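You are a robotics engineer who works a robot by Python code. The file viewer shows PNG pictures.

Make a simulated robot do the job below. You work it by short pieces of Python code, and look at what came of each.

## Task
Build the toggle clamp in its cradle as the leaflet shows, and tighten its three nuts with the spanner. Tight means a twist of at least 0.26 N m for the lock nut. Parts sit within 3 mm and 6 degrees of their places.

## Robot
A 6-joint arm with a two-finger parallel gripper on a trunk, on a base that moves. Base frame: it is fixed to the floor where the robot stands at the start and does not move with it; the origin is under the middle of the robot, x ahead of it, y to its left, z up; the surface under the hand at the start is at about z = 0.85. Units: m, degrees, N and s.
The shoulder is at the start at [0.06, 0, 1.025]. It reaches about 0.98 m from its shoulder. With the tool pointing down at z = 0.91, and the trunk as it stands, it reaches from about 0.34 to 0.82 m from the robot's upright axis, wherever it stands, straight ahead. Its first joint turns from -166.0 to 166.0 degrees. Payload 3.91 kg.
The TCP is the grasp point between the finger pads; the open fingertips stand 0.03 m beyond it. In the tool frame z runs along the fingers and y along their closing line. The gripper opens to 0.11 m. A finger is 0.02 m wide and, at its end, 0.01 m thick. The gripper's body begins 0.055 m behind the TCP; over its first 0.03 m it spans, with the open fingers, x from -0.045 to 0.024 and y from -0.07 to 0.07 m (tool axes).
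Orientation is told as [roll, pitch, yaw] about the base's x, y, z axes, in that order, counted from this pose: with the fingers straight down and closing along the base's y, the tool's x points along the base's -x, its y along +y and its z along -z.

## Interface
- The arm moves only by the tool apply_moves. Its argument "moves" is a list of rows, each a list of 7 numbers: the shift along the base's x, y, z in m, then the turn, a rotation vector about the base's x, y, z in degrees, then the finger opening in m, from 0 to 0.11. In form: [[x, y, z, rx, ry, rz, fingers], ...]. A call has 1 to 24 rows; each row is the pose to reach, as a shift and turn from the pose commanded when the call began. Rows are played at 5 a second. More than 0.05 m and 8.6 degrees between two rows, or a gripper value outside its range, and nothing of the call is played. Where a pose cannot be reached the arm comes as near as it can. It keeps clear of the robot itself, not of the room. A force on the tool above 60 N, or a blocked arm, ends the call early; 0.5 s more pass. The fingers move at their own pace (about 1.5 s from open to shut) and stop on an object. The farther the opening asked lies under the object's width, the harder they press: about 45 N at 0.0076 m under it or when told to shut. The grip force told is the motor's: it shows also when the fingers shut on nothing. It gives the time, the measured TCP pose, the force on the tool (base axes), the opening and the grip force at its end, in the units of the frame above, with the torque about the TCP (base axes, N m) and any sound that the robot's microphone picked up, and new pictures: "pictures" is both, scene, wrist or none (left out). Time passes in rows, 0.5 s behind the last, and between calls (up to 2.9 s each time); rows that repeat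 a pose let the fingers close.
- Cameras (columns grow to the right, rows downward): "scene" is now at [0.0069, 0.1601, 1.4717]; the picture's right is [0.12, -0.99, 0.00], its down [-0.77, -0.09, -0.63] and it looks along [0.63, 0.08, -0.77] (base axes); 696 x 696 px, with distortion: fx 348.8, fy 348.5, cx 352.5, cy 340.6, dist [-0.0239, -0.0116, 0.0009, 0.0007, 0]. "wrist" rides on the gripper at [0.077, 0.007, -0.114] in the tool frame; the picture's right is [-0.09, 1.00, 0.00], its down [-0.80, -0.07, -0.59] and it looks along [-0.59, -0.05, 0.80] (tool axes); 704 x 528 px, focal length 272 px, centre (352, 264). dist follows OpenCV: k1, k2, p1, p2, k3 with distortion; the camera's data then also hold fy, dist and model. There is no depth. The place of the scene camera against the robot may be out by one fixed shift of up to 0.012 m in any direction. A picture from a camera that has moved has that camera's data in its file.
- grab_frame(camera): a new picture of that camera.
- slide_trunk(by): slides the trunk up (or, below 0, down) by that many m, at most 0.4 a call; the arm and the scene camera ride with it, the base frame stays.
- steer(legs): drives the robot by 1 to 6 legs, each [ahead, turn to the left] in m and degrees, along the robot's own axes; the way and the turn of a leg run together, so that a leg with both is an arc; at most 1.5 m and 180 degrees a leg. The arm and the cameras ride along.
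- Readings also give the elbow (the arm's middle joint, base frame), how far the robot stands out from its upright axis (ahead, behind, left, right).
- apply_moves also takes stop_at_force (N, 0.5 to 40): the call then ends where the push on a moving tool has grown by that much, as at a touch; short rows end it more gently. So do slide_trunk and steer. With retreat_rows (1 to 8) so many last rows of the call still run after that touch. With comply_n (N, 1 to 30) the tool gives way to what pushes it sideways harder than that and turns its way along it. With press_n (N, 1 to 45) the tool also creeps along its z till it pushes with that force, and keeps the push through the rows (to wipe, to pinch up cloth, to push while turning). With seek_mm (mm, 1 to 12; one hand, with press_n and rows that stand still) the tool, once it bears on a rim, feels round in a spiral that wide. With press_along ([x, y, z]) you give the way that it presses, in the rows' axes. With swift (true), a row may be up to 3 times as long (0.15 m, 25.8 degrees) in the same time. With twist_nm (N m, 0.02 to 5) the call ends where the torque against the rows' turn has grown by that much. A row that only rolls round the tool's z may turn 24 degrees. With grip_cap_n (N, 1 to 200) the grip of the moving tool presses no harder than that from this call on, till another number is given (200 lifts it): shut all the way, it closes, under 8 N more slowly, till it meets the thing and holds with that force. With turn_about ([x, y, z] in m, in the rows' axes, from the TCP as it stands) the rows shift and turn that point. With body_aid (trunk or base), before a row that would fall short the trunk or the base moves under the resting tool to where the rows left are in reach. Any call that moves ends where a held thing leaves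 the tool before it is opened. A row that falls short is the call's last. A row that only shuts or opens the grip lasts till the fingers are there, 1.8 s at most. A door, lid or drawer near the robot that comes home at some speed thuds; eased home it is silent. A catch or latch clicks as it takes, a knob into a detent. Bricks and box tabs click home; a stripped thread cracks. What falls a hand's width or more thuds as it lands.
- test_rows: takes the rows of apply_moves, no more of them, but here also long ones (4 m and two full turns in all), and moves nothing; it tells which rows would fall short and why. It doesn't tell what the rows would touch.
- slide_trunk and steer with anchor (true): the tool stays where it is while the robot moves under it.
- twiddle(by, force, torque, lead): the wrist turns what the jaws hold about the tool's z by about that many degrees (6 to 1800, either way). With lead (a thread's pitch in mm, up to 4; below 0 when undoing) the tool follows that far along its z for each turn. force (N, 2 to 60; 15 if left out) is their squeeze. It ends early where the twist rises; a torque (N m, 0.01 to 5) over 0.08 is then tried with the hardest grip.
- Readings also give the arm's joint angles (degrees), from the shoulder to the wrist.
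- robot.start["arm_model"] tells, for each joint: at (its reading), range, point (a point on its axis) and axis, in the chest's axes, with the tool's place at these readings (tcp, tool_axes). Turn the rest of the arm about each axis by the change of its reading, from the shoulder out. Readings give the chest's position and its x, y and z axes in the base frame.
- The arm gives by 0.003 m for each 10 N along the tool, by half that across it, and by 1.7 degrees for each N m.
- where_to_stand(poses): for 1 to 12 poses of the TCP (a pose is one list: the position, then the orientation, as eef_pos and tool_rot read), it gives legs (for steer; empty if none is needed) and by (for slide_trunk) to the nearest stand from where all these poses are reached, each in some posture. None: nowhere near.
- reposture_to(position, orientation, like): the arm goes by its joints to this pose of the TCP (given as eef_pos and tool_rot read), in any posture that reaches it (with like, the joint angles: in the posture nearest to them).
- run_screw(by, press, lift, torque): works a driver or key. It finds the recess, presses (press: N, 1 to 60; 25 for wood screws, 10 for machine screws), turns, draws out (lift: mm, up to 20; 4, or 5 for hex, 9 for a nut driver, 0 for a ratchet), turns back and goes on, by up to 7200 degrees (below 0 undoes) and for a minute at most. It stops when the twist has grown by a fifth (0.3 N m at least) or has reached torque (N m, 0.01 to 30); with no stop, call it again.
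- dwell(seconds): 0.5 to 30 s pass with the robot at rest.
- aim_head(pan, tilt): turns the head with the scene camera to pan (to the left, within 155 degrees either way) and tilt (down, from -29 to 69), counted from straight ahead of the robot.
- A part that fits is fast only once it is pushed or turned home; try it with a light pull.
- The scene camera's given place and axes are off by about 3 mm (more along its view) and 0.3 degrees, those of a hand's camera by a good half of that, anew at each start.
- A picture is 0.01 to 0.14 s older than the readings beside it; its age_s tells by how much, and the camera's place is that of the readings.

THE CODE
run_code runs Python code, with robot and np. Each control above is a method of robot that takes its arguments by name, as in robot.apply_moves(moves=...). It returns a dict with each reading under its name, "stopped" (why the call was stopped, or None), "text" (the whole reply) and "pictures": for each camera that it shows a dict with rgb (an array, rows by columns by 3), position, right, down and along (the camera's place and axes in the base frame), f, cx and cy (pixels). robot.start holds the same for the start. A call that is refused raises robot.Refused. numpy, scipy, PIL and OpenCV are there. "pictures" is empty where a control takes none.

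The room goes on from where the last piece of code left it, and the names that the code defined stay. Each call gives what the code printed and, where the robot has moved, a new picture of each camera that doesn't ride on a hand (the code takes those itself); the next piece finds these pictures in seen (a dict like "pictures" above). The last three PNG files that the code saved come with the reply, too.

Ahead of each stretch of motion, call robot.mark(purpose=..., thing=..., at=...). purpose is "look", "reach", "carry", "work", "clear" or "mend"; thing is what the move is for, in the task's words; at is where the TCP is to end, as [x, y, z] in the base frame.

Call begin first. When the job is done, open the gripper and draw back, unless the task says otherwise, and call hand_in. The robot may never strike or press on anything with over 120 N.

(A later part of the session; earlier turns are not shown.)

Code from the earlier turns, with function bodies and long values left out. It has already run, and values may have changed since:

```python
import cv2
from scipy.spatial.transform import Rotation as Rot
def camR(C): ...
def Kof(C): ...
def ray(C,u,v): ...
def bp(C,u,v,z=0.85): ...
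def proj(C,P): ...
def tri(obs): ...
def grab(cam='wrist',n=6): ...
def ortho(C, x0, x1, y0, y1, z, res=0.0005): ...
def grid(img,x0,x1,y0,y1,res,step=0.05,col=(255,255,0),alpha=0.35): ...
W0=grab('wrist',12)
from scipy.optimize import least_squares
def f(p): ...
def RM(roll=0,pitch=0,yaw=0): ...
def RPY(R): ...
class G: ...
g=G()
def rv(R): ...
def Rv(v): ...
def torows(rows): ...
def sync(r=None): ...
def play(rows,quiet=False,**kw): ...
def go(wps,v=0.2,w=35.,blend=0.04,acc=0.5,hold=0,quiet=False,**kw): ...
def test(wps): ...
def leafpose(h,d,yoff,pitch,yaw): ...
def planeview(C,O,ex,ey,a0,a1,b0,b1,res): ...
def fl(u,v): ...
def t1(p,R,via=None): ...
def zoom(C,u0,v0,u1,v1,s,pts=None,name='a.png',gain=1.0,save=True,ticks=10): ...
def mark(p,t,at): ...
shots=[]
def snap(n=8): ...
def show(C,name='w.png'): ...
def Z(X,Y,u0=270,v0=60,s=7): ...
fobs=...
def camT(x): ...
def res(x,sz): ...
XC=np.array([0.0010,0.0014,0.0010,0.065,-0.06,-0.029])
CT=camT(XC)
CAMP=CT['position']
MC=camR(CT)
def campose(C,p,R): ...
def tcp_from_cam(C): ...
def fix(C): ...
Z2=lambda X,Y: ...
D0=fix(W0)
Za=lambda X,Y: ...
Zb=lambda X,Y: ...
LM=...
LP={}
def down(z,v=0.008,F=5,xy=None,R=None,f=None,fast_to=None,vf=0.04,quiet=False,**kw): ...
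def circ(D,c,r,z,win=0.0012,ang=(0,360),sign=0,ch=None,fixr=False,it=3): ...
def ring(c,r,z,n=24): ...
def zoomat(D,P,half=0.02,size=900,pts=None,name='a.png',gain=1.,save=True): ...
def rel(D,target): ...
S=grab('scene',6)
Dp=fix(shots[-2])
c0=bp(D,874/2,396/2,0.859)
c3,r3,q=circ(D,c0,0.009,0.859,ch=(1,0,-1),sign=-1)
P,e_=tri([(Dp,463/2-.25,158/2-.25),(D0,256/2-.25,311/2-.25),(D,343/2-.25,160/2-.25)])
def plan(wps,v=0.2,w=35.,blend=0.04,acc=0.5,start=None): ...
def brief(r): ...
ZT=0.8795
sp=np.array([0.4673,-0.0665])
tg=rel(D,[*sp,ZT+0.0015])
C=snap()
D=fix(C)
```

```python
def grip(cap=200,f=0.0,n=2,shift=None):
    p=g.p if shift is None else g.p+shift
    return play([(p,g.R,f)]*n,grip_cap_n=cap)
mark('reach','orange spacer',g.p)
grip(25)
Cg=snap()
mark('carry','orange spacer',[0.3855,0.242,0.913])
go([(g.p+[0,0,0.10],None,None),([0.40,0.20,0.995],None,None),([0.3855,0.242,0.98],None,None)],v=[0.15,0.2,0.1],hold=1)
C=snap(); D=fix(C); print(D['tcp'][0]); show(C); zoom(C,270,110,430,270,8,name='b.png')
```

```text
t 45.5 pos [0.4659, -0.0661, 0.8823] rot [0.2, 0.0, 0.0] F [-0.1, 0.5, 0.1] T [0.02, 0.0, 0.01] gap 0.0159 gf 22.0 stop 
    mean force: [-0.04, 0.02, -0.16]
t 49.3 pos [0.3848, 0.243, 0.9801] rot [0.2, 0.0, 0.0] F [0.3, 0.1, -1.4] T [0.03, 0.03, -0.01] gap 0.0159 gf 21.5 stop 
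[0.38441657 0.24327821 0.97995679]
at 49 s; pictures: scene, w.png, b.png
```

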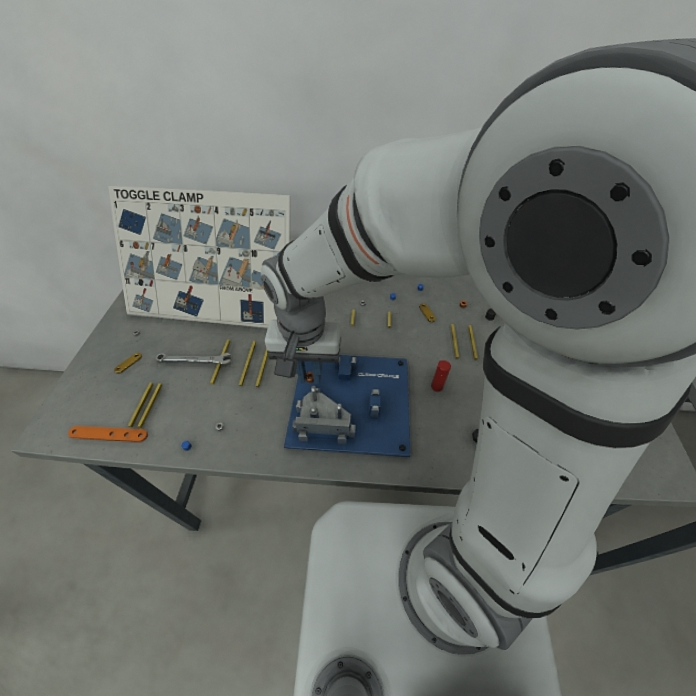

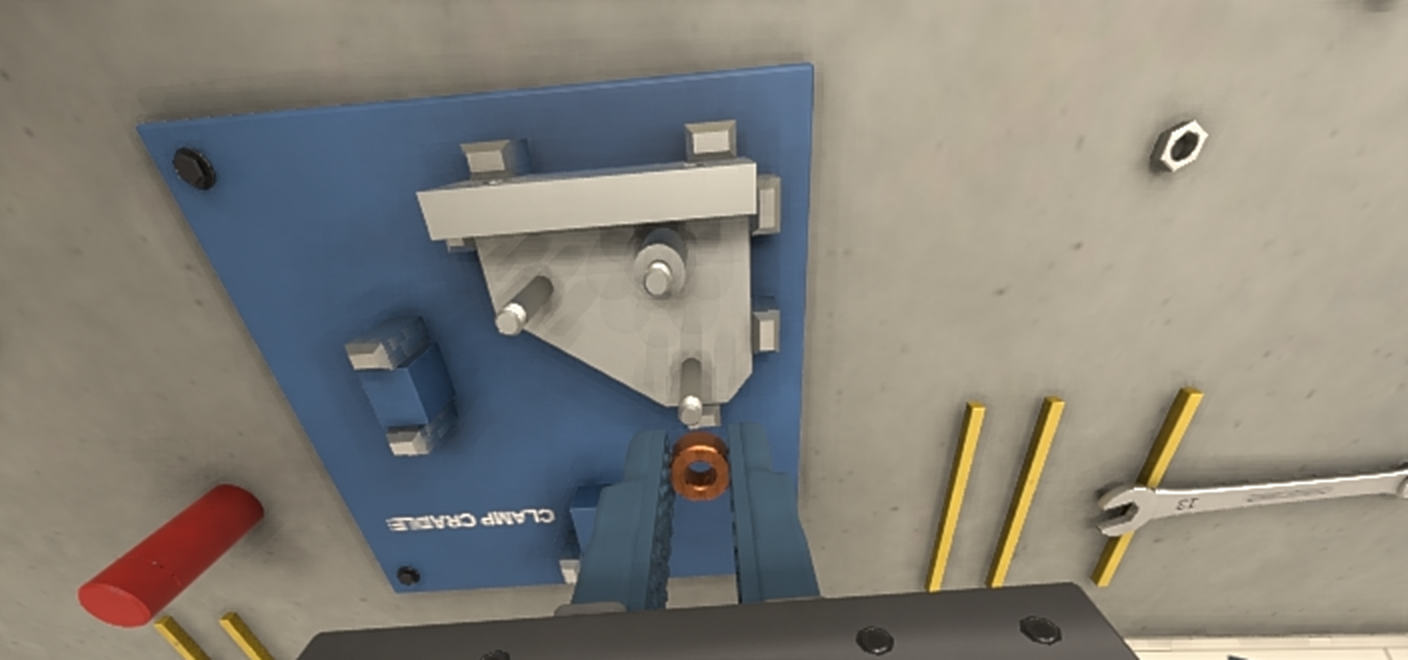

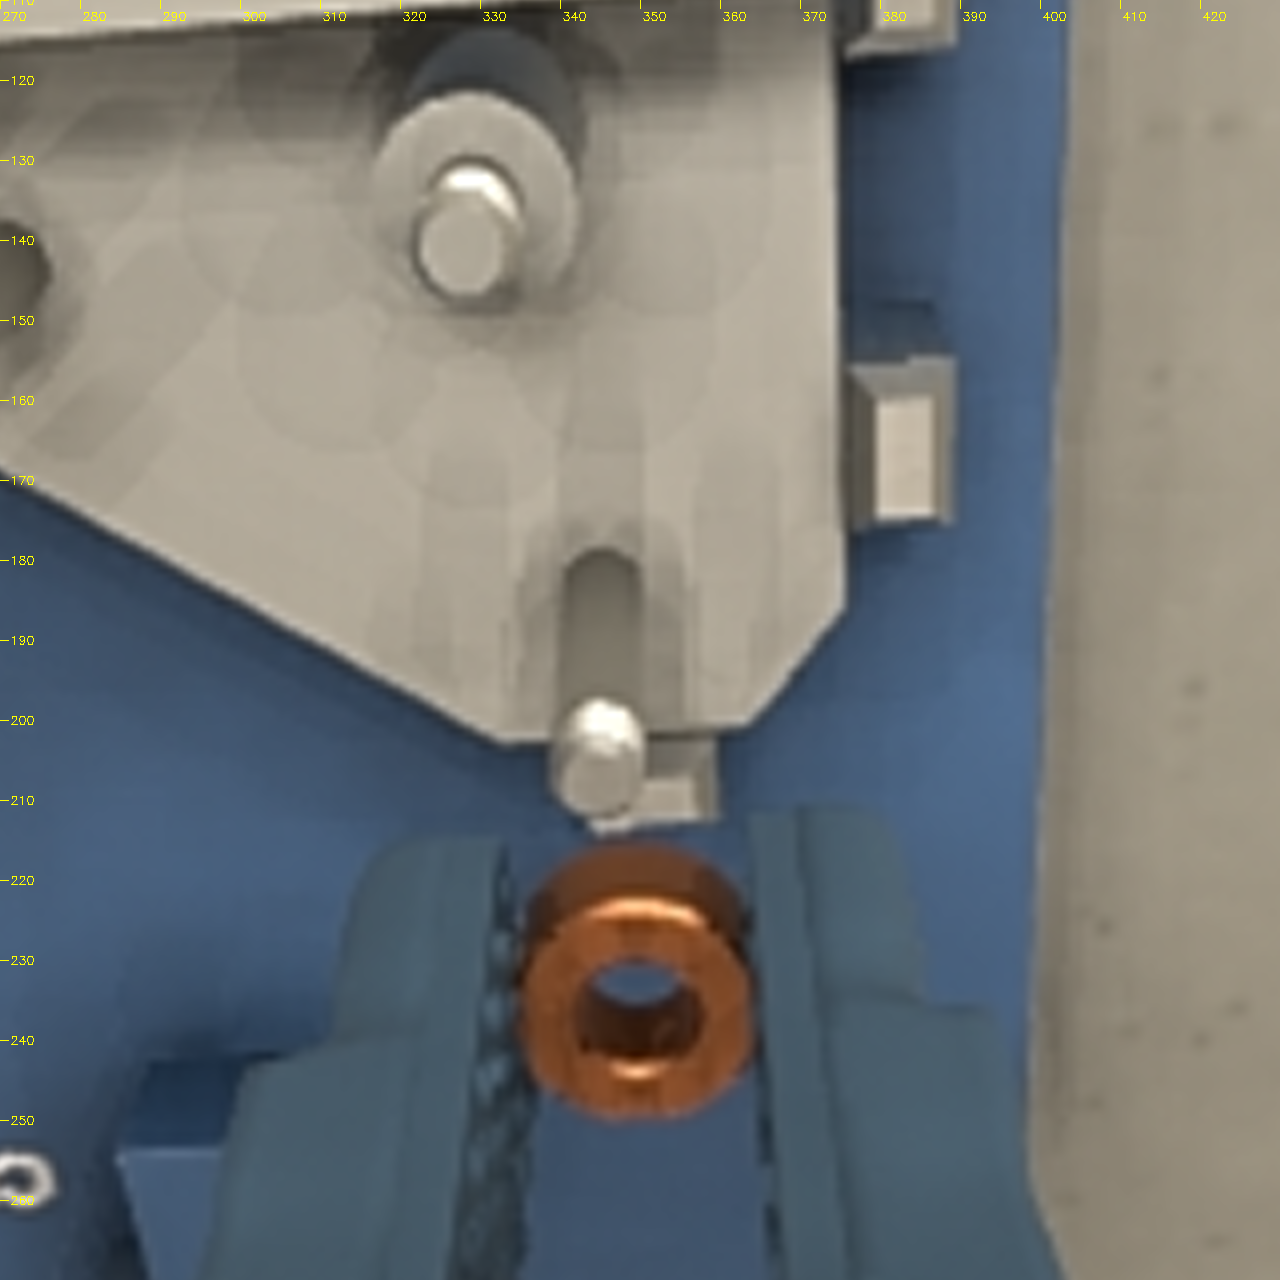

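```python
print(len(shots))
zoom(C,195,50,405,225,8,name='a.png')
zoom(C,60,20,420,310,4.5,name='b.png')
zoom(shots[5],100,20,430,300,5,name='c2.png')
```

```text
11
at 49 s; pictures: a.png, b.png, c2.png
```

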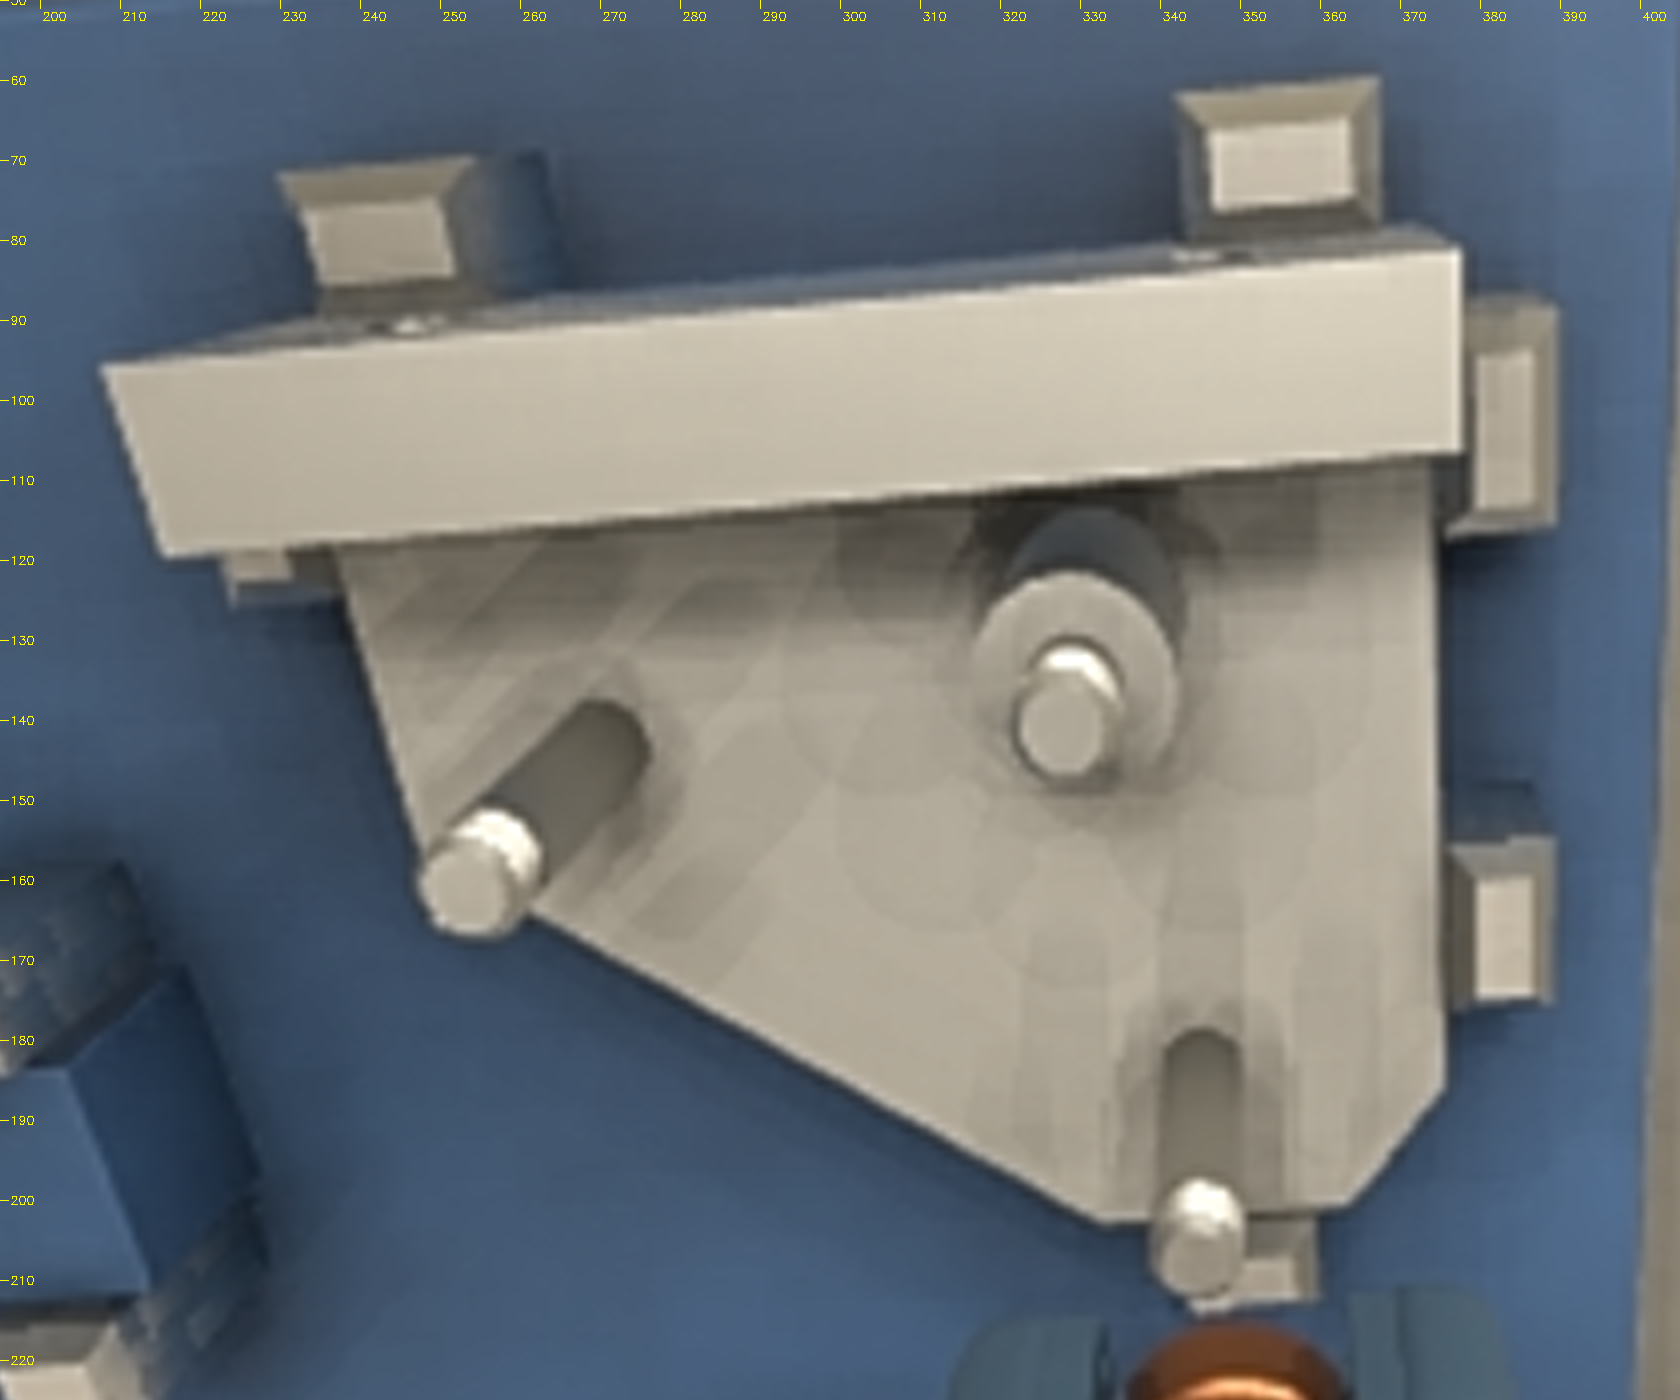

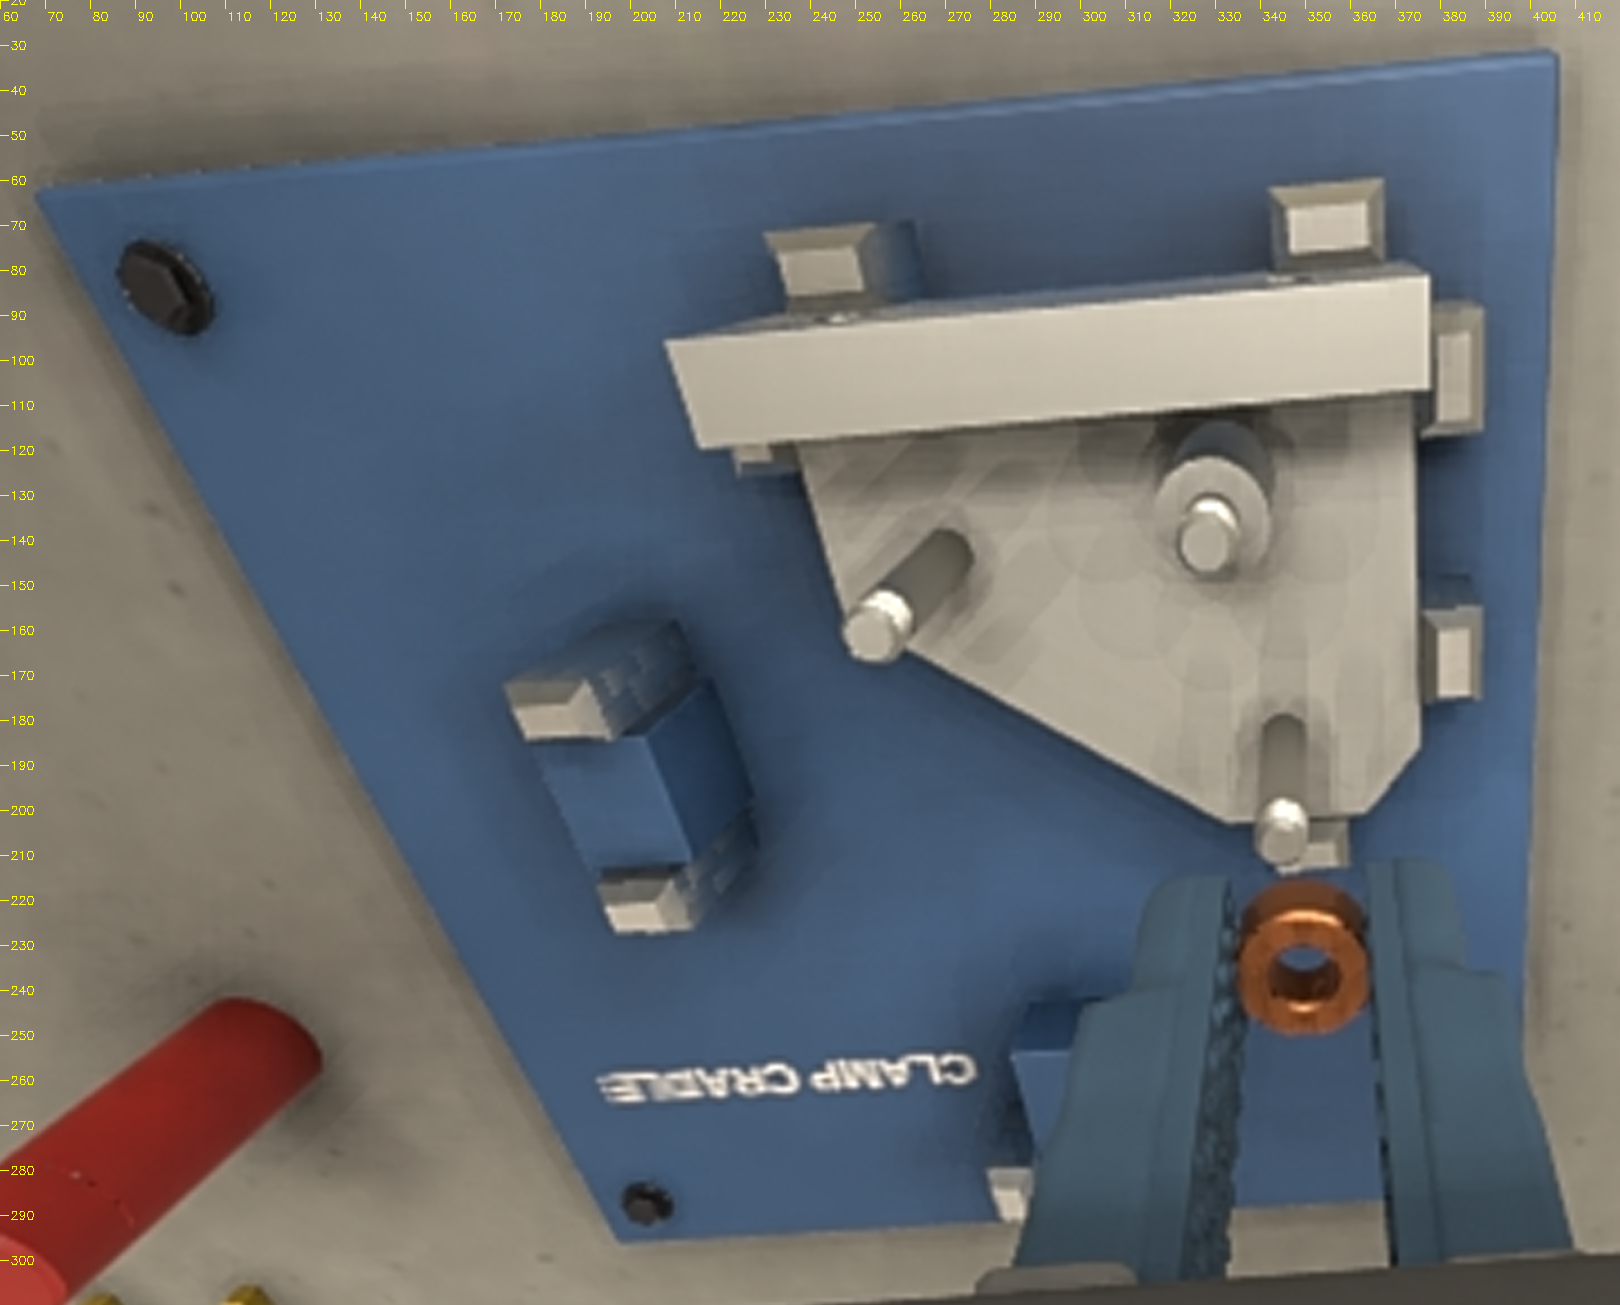

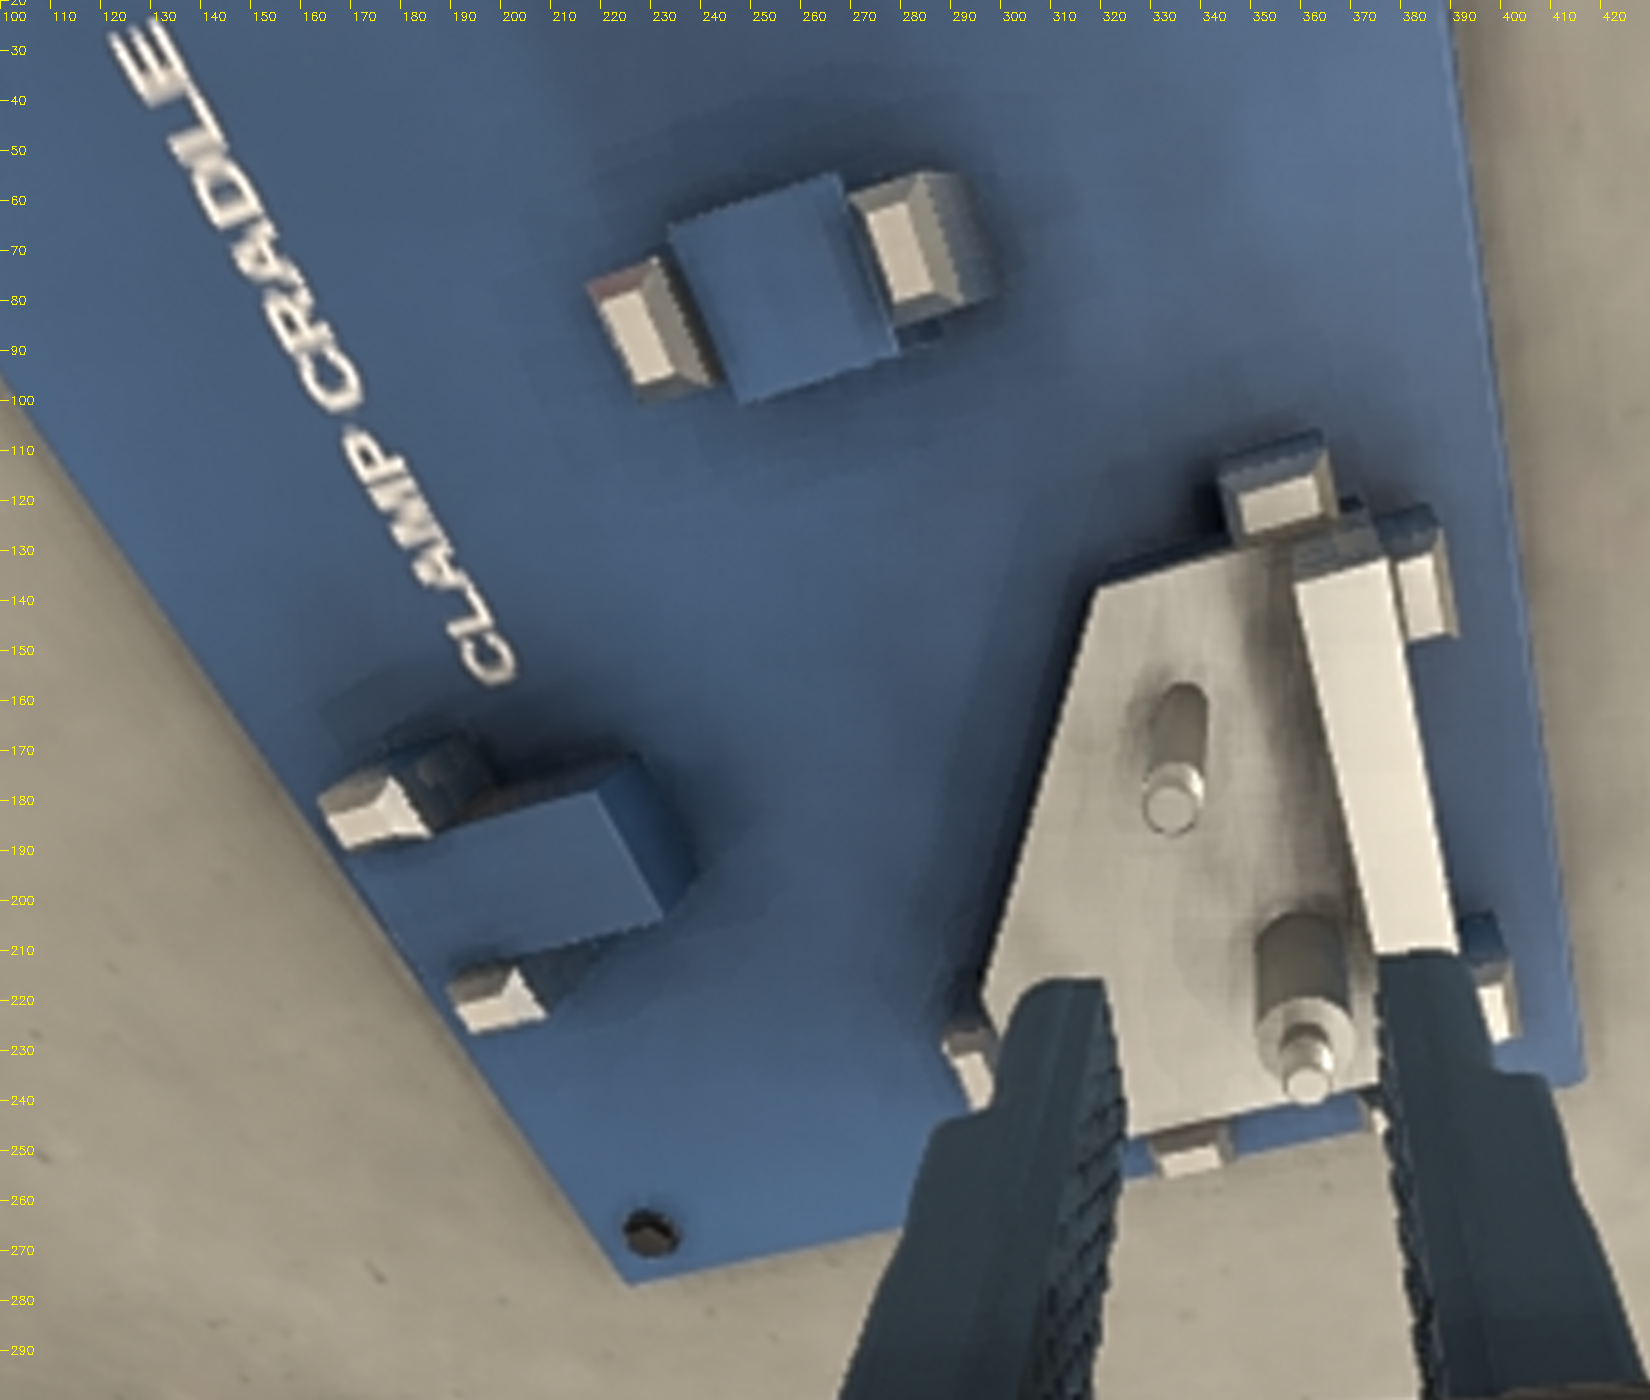

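```python
SH={'w0':W0}; OBS=[]
def addobs(key,zp,d,w=1.):
    if key not in SH: SH[key]=shots[key]
    for k,q in d.items(): OBS.append((key,k,*Z(*q,*zp),w*(0.5 if k.startswith(('pl_','sc_')) else 1)))
addobs('w0',(270,0,6),{**{k:v[0] for k,v in LM.items() if k!='sc_fl'},'g_nl':(1197,124),'g_l1':(1279,265),'g_l2':(1229,548),'g_f':(1058,756),'pl_nr':(40,113),'pl_fr':(237,1257)})
addobs(3,(80,10,5),{k:v[1] for k,v in LM.items() if k!='sc_fl'})
addobs(4,(170,100,6),{'g_r':(948,250),'g_nr':(1167,438)})
addobs(4,(170,100,6),{'fl_or':(1106,403),'fl_ir':(938,418),'br_r':(627,333),'br_f1':(397,925),'Btip':(668,767),'g_f':(375,1050)},0.5)
addobs(5,(230,90,7),{'g_r':(882,216),'g_nr':(1080,347),'fl_or':(1033,291),'fl_ir':(903,328),'br_r':(625,334),'br_f1':(463,906),'Btip':(727,645),'Ctip':(920,1030),'g_l2':(757,1135)})
addobs(5,(100,20,5),{'ga_n':(898,248),'ga_f':(637,340),'ar_nr':(837,173),'ar_nl':(899,354),'ar_fr':(669,228),'ar_fl':(741,403),'hr_r':(595,791),'hr_l':(664,919),'gh_r':(362,824),'gh_l':(492,1012),'pl_fl':(628,1285),'pl_nl':(1586,1080)})
addobs(10,(195,50,8),{'g_nr':(378,242),'g_nl':(1280,163),'g_l1':(1505,431),'g_l2':(1505,938),'fl_or':(101,367),'fl_ir':(162,556),'fl_ol':(1461,250),'fl_il':(1461,452),'Btip':(464,893),'Ctip':(1062,729),'Atip':(1198,1257),'br_f1':(1102,1222),'br_f2':(1349,1204),'br_l':(1446,1087)})
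addobs(10,(60,20,4.5),{'ga_n':(548,721),'ga_f':(637,915),'ar_nl':(643,734),'ar_fl':(692,863),'hr_r':(1011,1051),'pl_nr':(36,192),'pl_nl':(1558,50),'pl_fr':(617,1243),'g_f':(1308,855)})
SAMEZ=[['Atip','Btip','Ctip'],['fl_or','fl_ir','fl_ol','fl_il'],['br_r','br_f1','br_f2','br_l'],['g_r','g_nr','g_nl','g_l1','g_l2','g_f'],['ar_nr','ar_nl','ar_fr','ar_fl'],['hr_r','hr_l'],['gh_r','gh_l'],['ga_n','ga_f'],['pl_fl','pl_nl','pl_nr','pl_fr'],['pad_nr','pad_fr']]
def rawpose(C):
    p,R=tcp_from_cam(C); return (p+C['read'][0])/2,Rot.from_matrix([R,C['read'][1]]).mean().as_matrix()
def BA(freecam=True,verbose=True):
    global XC,CT,CAMP,MC,LP,POSE
    keys=list(SH); names=sorted({o[1] for o in OBS}); P0=[rawpose(SH[k]) for k in keys]
    L0=[]
    for n in names:
        o=[o for o in OBS if o[1]==n][0]; L0.append(LP[n] if n in LP and 'pad' not in n else bp(fix(SH[o[0]]),o[2],o[3],0.9))
    ki=np.array([keys.index(o[0]) for o in OBS]); ni=np.array([names.index(o[1]) for o in OBS]); uv=np.array([o[2:4] for o in OBS]); w=np.array([o[4] for o in OBS])
    K=len(keys); R0s=np.array([p[1] for p in P0]); p0s=np.array([p[0] for p in P0])
    def unpack(x): return x[:10],x[10:10+6*K].reshape(K,6),x[10+6*K:].reshape(-1,3)
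    def f(x):
        h,dp,L=unpack(x); c=camT(h[:6] if freecam else XC); Rs=Rot.from_rotvec(dp[:,3:],degrees=True).as_matrix()@R0s; ps=p0s+dp[:,:3]
        Q=np.einsum('nji,nj->ni',Rs[ki],L[ni]-ps[ki]); c['cx']+=h[9]; c['cy']+=h[9]
        e=((proj(c,Q)-uv)*w[:,None]/0.3).ravel(); o=[]
        for gap,l in fobs:
            for sx,sy,u,v in l: o+=list((proj(c,[sx*h[8],sy*(gap/2+h[7]),h[6]])[0]-[u,v])/0.5)
        sz=[(L[names.index(a),2]-L[names.index(gp_[0]),2])/0.0001 for gp_ in SAMEZ for a in gp_[1:] if a in names and gp_[0] in names]
        return np.r_[e,o,h[:3]/0.0015,h[3:6]/0.17,(h[6]-0.03)/0.002,h[7]/0.001,(h[8]-0.01)/0.001,(h[9]+0.5)/0.001 if False else h[9]/0.001,(dp[:,:3]/0.0006).ravel(),(dp[:,3:]/0.08).ravel(),sz]
    x0=np.r_[XC,0.029,0.0009,0.0095,0,np.zeros(6*K),np.ravel(L0)]
    sc=np.r_[[1e-3]*3,[0.1]*3,[1e-3]*3,0.1,np.tile([1e-3]*3+[0.1]*3,K),[1e-3]*(3*len(names))]
    s=least_squares(f,x0,x_scale=sc,loss='soft_l1',f_scale=2)
    h,dp,L=unpack(s.x)
    if freecam: XC=h[:6]; CT=camT(XC); CAMP=CT['position']; MC=camR(CT)
    LP.update({n:L[i] for i,n in enumerate(names)}); POSE={k:(p0s[i]+dp[i,:3],Rv(dp[i,3:])@R0s[i]) for i,k in enumerate(keys)}
    e=s.fun[:2*len(OBS)].reshape(-1,2)*0.3/w[:,None]
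    if verbose:
        print('hand-eye',h.round(4),'rms px',np.sqrt((e**2).mean()).round(2)); print('worst',[(OBS[i][:2],e[i].round(1).tolist()) for i in np.argsort(-np.abs(e).max(1))[:5]])
        for i,k in enumerate(keys): print(k,(dp[i,:3]*1000).round(1),dp[i,3:].round(2))
BA()
for n in sorted(LP): print(n,LP[n].round(4),end='; ')
```

```text
hand-eye [ 0.0016  0.001   0.0008  0.1935  0.1419  0.0012  0.0285  0.0009  0.0095
 -0.    ] rms px 0.21
worst [((4, 'Btip'), [-0.6, 1.0]), ((4, 'g_f'), [1.0, -0.1]), ((5, 'ga_n'), [0.4, 0.6]), (('w0', 'pl_fl'), [-0.5, 0.2]), ((10, 'ar_nl'), [-0.2, 0.5])]
w0 [-0.1  0.4  0.1] [ 0.02  0.02 -0.03]
3 [ 0.  -0.1 -0.4] [ 0.03 -0.01  0.02]
4 [-0.6  0.2 -0.1] [-0.02  0.05  0.03]
5 [ 0.7 -0.2 -0.4] [ 0.02 -0.02 -0.01]
10 [-0.  -0.2  0.9] [-0.01 -0.04 -0.01]
Atip [0.3833 0.2402 0.9251]; Btip [0.3488 0.1882 0.9251]; Ctip [0.3415 0.2346 0.9251]; ar_fl [0.3934 0.1316 0.89  ]; ar_fr [0.3928 0.1119 0.89  ]; ar_nl [0.3704 0.132  0.89  ]; ar_nr [0.37   0.1124 0.89  ]; br_f1 [0.3996 0.2277 0.8795]; br_f2 [0.3997 0.2537 0.8795]; br_l [0.388  0.2643 0.8795]; br_r [0.3565 0.1679 0.8795]; fl_il [0.3281 0.265  0.9122]; fl_ir [0.3262 0.1685 0.9123]; fl_ol [0.3158 0.2654 0.9122]; fl_or [0.3141 0.1687 0.9122]; g_f [0.4057 0.2422 0.8834]; g_l1 [0.3304 0.271  0.8834]; g_l2 [0.3724 0.2701 0.8834]; g_nl [0.3104 0.2537 0.8834]; g_nr [0.3093 0.1812 0.8834]; g_r [0.3265 0.1635 0.8834]; ga_f [0.4002 0.1216 0.8971]; ga_n [0.3642 0.122  0.8971]; gh_l [0.4825 0.2043 0.8866]; gh_r [0.4823 0.1688 0.8866]; hr_l [0.448  0.1988 0.8788]; hr_r [0.4471 0.1753 0.8788]; pad_fr [0.358  0.1693 0.8703]; pad_nr [0.3148 0.1703 0.8703]; pl_fl [0.5152 0.2853 0.8573]; pl_fr [0.5115 0.0507 0.8573]; pl_nl [0.2928 0.2895 0.8573]; pl_nr [0.2892 0.0557 0.8573]; sc_fl [0.4986 0.2701 0.8623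];
at 49 s; pictures: none, as the robot has not moved
```

```python
D=campose(C,*POSE[10]); p,R=D['tcp']; print(p,RPY(R),fix(Cg)['tcp'][0])
zt=p[2]-0.0222
c0=bp(D,*Z(638,1010,270,110,8),zt)
ca,ra,q=circ(D,c0,0.009,zt,ch=(1,0,-1),sign=-1,ang=(-110,110)); print(ca,ra,q)
cb,rb,q=circ(D,c0,0.009,zt-0.0095,ch=(1,0,-1),sign=-1,ang=(110,250),fixr=True); print(cb,rb,q)
ch_,rh,q=circ(D,c0,0.0044,zt); print(ch_,rh,q)
A=LP['Atip']
print(circ(D,A,0.003,A[2],win=0.0007,ang=(-90,90),fixr=True),circ(D,A,0.004,0.8795,win=0.001,ang=(100,260),fixr=True))
zoomat(D,[*ca,zt-0.012],0.02,pts=np.r_[ring(ca,0.009,zt),ring(ca,0.009,zt-0.0095),ring(ca,0.00425,zt),ring(ca,0.00425,zt-0.0095),ring(A,0.003,A[2]),ring(A,0.004,A[2]-0.008)],size=1100)
```

```text
[0.38441119 0.24308495 0.98089303] [ 0.22941451 -0.01489196  0.05582311] [ 0.46601625 -0.0661276   0.88173268]
[0.38713101 0.24309975] 0.008528302452993144 0.07679673108069336
[0.38673415 0.24309809] 0.009 0.0885935347889943
[0.38631177 0.24325396] 0.00453945530405767 0.11440671044929795
(array([0.38388044, 0.23974038]), 0.003, 0.03331326798852384) (array([0.38371317, 0.23996936]), 0.004, 0.03679533888540135)
at 49 s; pictures: a.png
```

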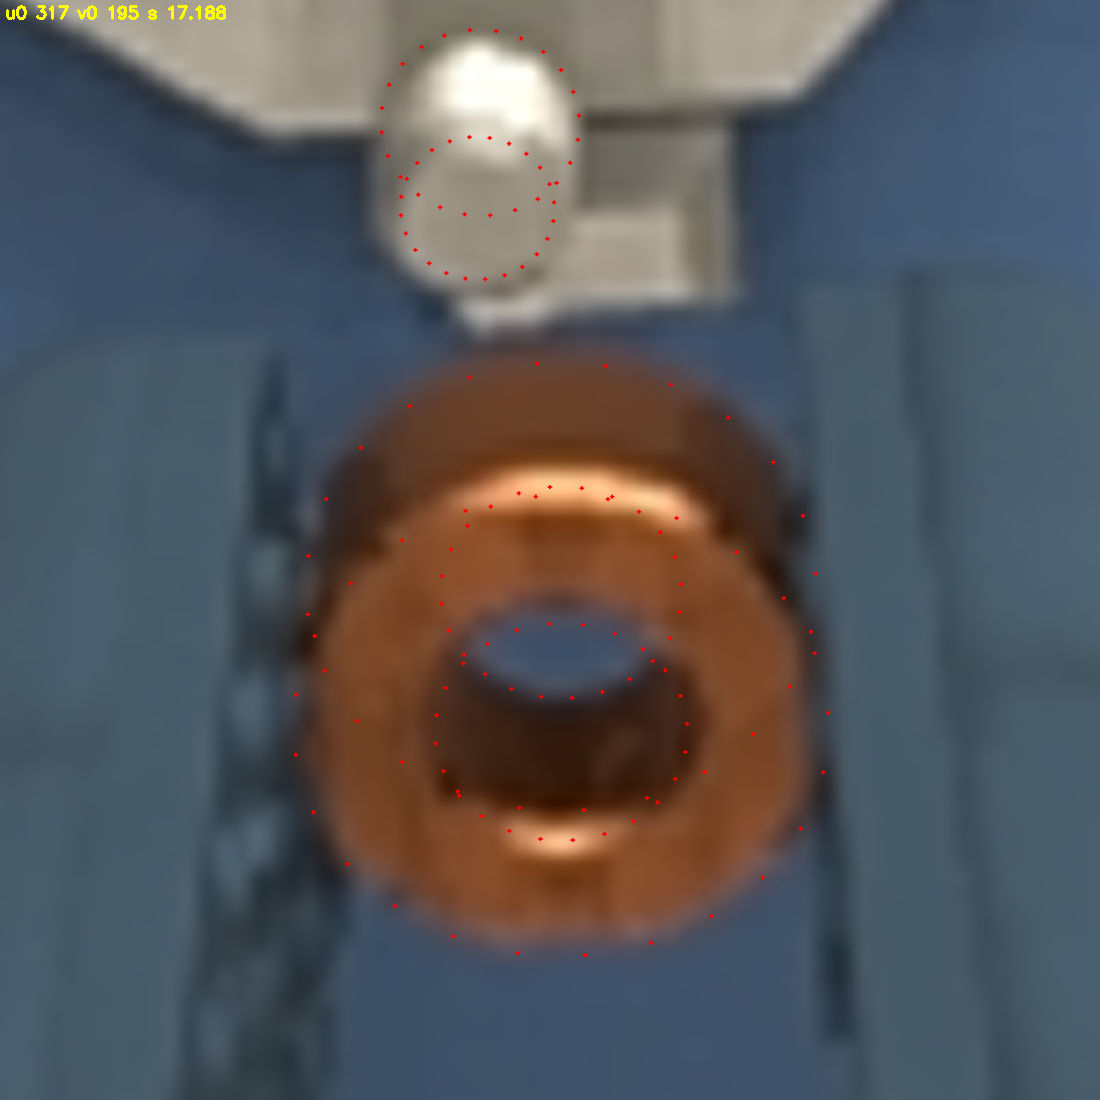

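```python
def patch(D,P,half,res=0.0002):
    n=int(round(half/res)); a=np.arange(-n,n+1)*res; X,Y=np.meshgrid(P[0]+a,P[1]+a,indexing='ij')
    uv=proj(D,np.c_[X.ravel(),Y.ravel(),np.full(X.size,P[2])]).reshape(*X.shape,2).astype(np.float32)
    if uv.min()<1 or uv[...,0].max()>702 or uv[...,1].max()>526: return None
    return cv2.remap(D['rgb'],uv[...,0],uv[...,1],cv2.INTER_CUBIC).astype(np.float32)
SKIP={'pad_nr','pad_fr','sc_fl'}
def locate(C,key=None,thr=0.88,verbose=True,add=False):
    p0,R0_=rawpose(C); D=campose(C,p0,R0_); obs=[]
    for n,P in LP.items():
        if n in SKIP: continue
        d=(P-D['position'])/np.linalg.norm(P-D['position']); best=None
        if d@D['along']<0.3: continue
        cand=[]
        for o in OBS:
            if o[1]==n and o[0] in POSE and SH[o[0]] is not C:
                Dr=campose(SH[o[0]],*POSE[o[0]]); dr=P-Dr['position']; cand.append((-(d@dr)/np.linalg.norm(dr),o[0],Dr))
        B=patch(D,P,0.009)
        if B is None: continue
        for s_,k,Dr in sorted(cand,key=lambda t:t[0])[:2]:
            if -s_<np.cos(np.radians(22)): continue
            A_=patch(Dr,P,0.005)
            if A_ is None: continue
            m=cv2.matchTemplate(B,A_,cv2.TM_CCOEFF_NORMED); _,mx,_,(j,i)=cv2.minMaxLoc(m)
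            if mx>thr and 0<i<m.shape[0]-1 and 0<j<m.shape[1]-1:
                di=0.5*(m[i-1,j]-m[i+1,j])/(m[i-1,j]-2*m[i,j]+m[i+1,j]); dj=0.5*(m[i,j-1]-m[i,j+1])/(m[i,j-1]-2*m[i,j]+m[i,j+1])
                best=P+np.array([i+di-20,j+dj-20,0])*0.0002; break
        if best is not None: obs.append((n,*proj(D,best)[0]))
    if len(obs)<3:
        print('few landmarks',len(obs)); D['obs']=obs; return D
    Pw=np.array([LP[o[0]] for o in obs]); uv=np.array([o[1:] for o in obs])
    def f(x):
        c=campose({'f':272.,'cx':352.,'cy':264.},p0+x[:3],Rv(x[3:])@R0_)
        return np.r_[(proj(c,Pw)-uv).ravel()/0.3,x[:3]/0.0008,x[3:]/0.1]
    s=least_squares(f,np.zeros(6),x_scale=[1e-3]*3+[.1]*3,loss='soft_l1',f_scale=1.5); s=least_squares(f,s.x,x_scale=[1e-3]*3+[.1]*3,loss='cauchy',f_scale=2.5)
    e=np.linalg.norm(s.fun[:2*len(obs)].reshape(-1,2)*0.3,axis=1); D=campose(C,p0+s.x[:3],Rv(s.x[3:])@R0_); D['obs']=[o for o,ee in zip(obs,e) if ee<0.8]
    if verbose: print('located: %d/%d marks, med %.2f px, shift'%(len(D['obs']),len(obs),np.median(e)),(s.x[:3]*1000).round(1),s.x[3:].round(2),'tcp',D['tcp'][0].round(4),RPY(D['tcp'][1]).round(2),'tcp-cmd',((D['tcp'][0]-C['cmd'][0])*1000).round(1))
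    if add:
        key=[i for i,c in enumerate(shots) if c is C][0]; SH[key]=C; POSE[key]=D['tcp']
        for o in D['obs']: OBS.append((key,*o,0.7))
    return D
hold_off=np.array([0.3865,0.2431])-p[:2]; Axy=np.array([0.3836,0.2400])
tg=rel(D,[*(Axy-hold_off),0.9605]); print(tg,hold_off)
go([([tg[0],tg[1],0.972],None,None),(tg,None,None)],v=0.03,acc=0.3,hold=1)
C=snap(); D=locate(C,add=True); print('error',((D['tcp'][0][:2]+hold_off-Axy)*1000).round(2))
zoomat(D,[*Axy,0.925],0.02,pts=ring(Axy,0.003,0.925),size=700)
```

```text
[0.3826     0.2389     0.95960697] [2.08881145e-03 1.50523465e-05]
t 50.9 pos [0.3816, 0.2393, 0.9617] rot [0.2, 0.0, 0.0] F [-0.5, 0.9, 0.2] T [0.0, 0.01, 0.0] gap 0.0159 gf 21.7 stop 
located: 18/19 marks, med 0.16 px, shift [-0.4 -0.2  0.1] [-0.    0.01  0.02] tcp [0.3814 0.239  0.9616] [0.22 0.01 0.08] tcp-cmd [-1.2  0.1  1.9]
error [-0.11 -0.94]
at 51 s; pictures: scene, a.png
```

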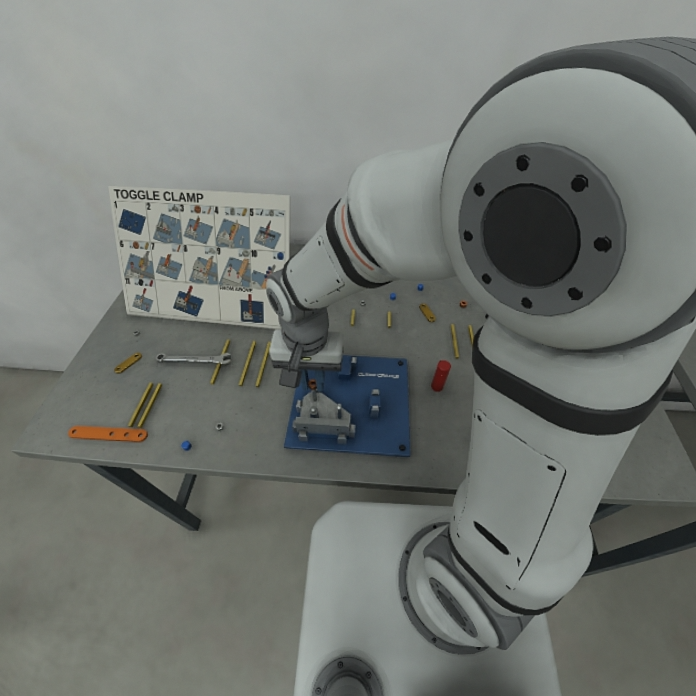

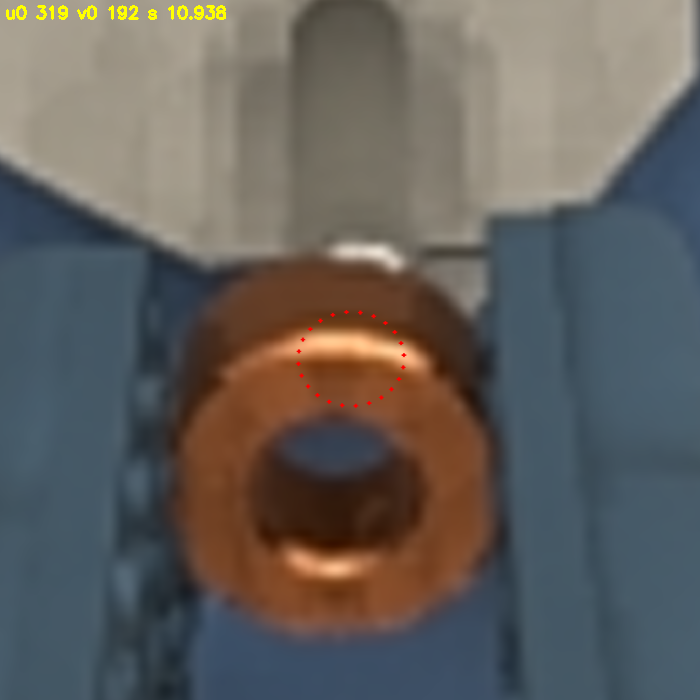

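```python
def slide(segs,F=5,xy=None,R=None,**kw):
    """segs: list of (z,speed) in command heights"""
    xy=g.p[:2].copy() if xy is None else np.array(xy); R=g.R if R is None else R; rows=[]; z0=g.p[2]
    for z,v in segs:
        n=max(int(np.ceil(abs(z0-z)/(v*0.2)-1e-6)),1); rows+=[(np.r_[xy,zz],R,g.f) for zz in np.linspace(z0,z,n+1)[1:]]; z0=z
    return play(rows,stop_at_force=F,**kw)
r=slide([(0.949,0.009),(0.916,0.024),(0.908,0.007)],F=5,xy=g.p[:2]+[0.0001,0.0008])
C=snap(); D=locate(C,add=False); zoomat(D,[*Axy,0.895],0.035,size=800)
```

```text
t 53.1 pos [0.3814, 0.2386, 0.9477] rot [0.2, 0.0, 0.0] F [-0.9, -0.9, 1.7] T [-0.01, 0.01, -0.02] gap 0.0159 gf 21.7 stop stopped in row 8: the force on the tool changed by as much as was aske
located: 16/16 marks, med 0.11 px, shift [ 0.5  1.  -0.6] [-0.    0.01  0.02] tcp [0.3821 0.2402 0.9474] [ 0.28 -0.02  0.06] tcp-cmd [ 0.7  1.6 -0.3]
at 53 s; pictures: scene, a.png
```

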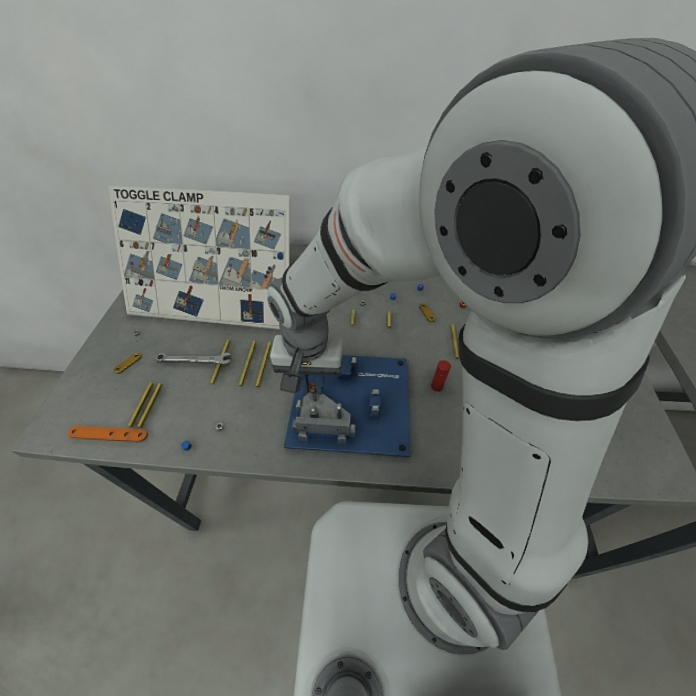

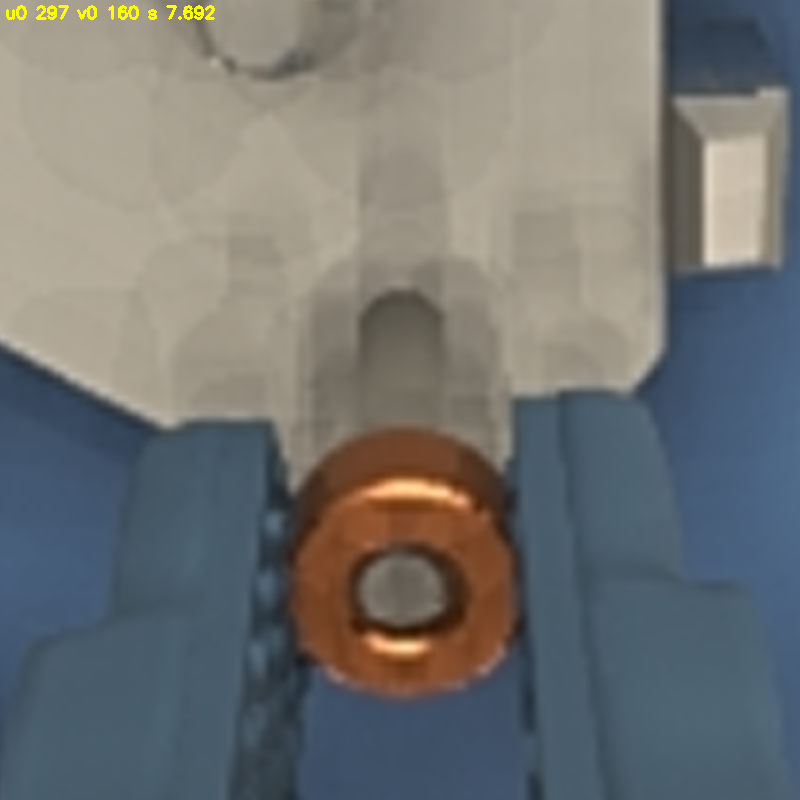

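```python
r=slide([(0.940,0.008),(0.916,0.016),(0.909,0.007)],F=8,xy=g.p[:2]+[-0.0004,-0.0001])
C=snap(); D=locate(C,add=False); zoomat(D,[*Axy,0.895],0.035,size=800)
```

```text
t 54.5 pos [0.3813, 0.2386, 0.9477] rot [0.3, -0.4, 0.2] F [0.6, -1.8, 0.4] T [-0.01, 0.01, -0.02] gap 0.0159 gf 21.8 stop stopped in row 4: the force on the tool changed by as much as was aske
located: 15/15 marks, med 0.11 px, shift [-0.2  0.9  0.4] [ 0.02  0.04 -0.07] tcp [0.3819 0.2401 0.9473] [ 0.33 -0.32  0.06] tcp-cmd [ 0.6  1.5 -0.4]
at 54 s; pictures: scene, a.png
```

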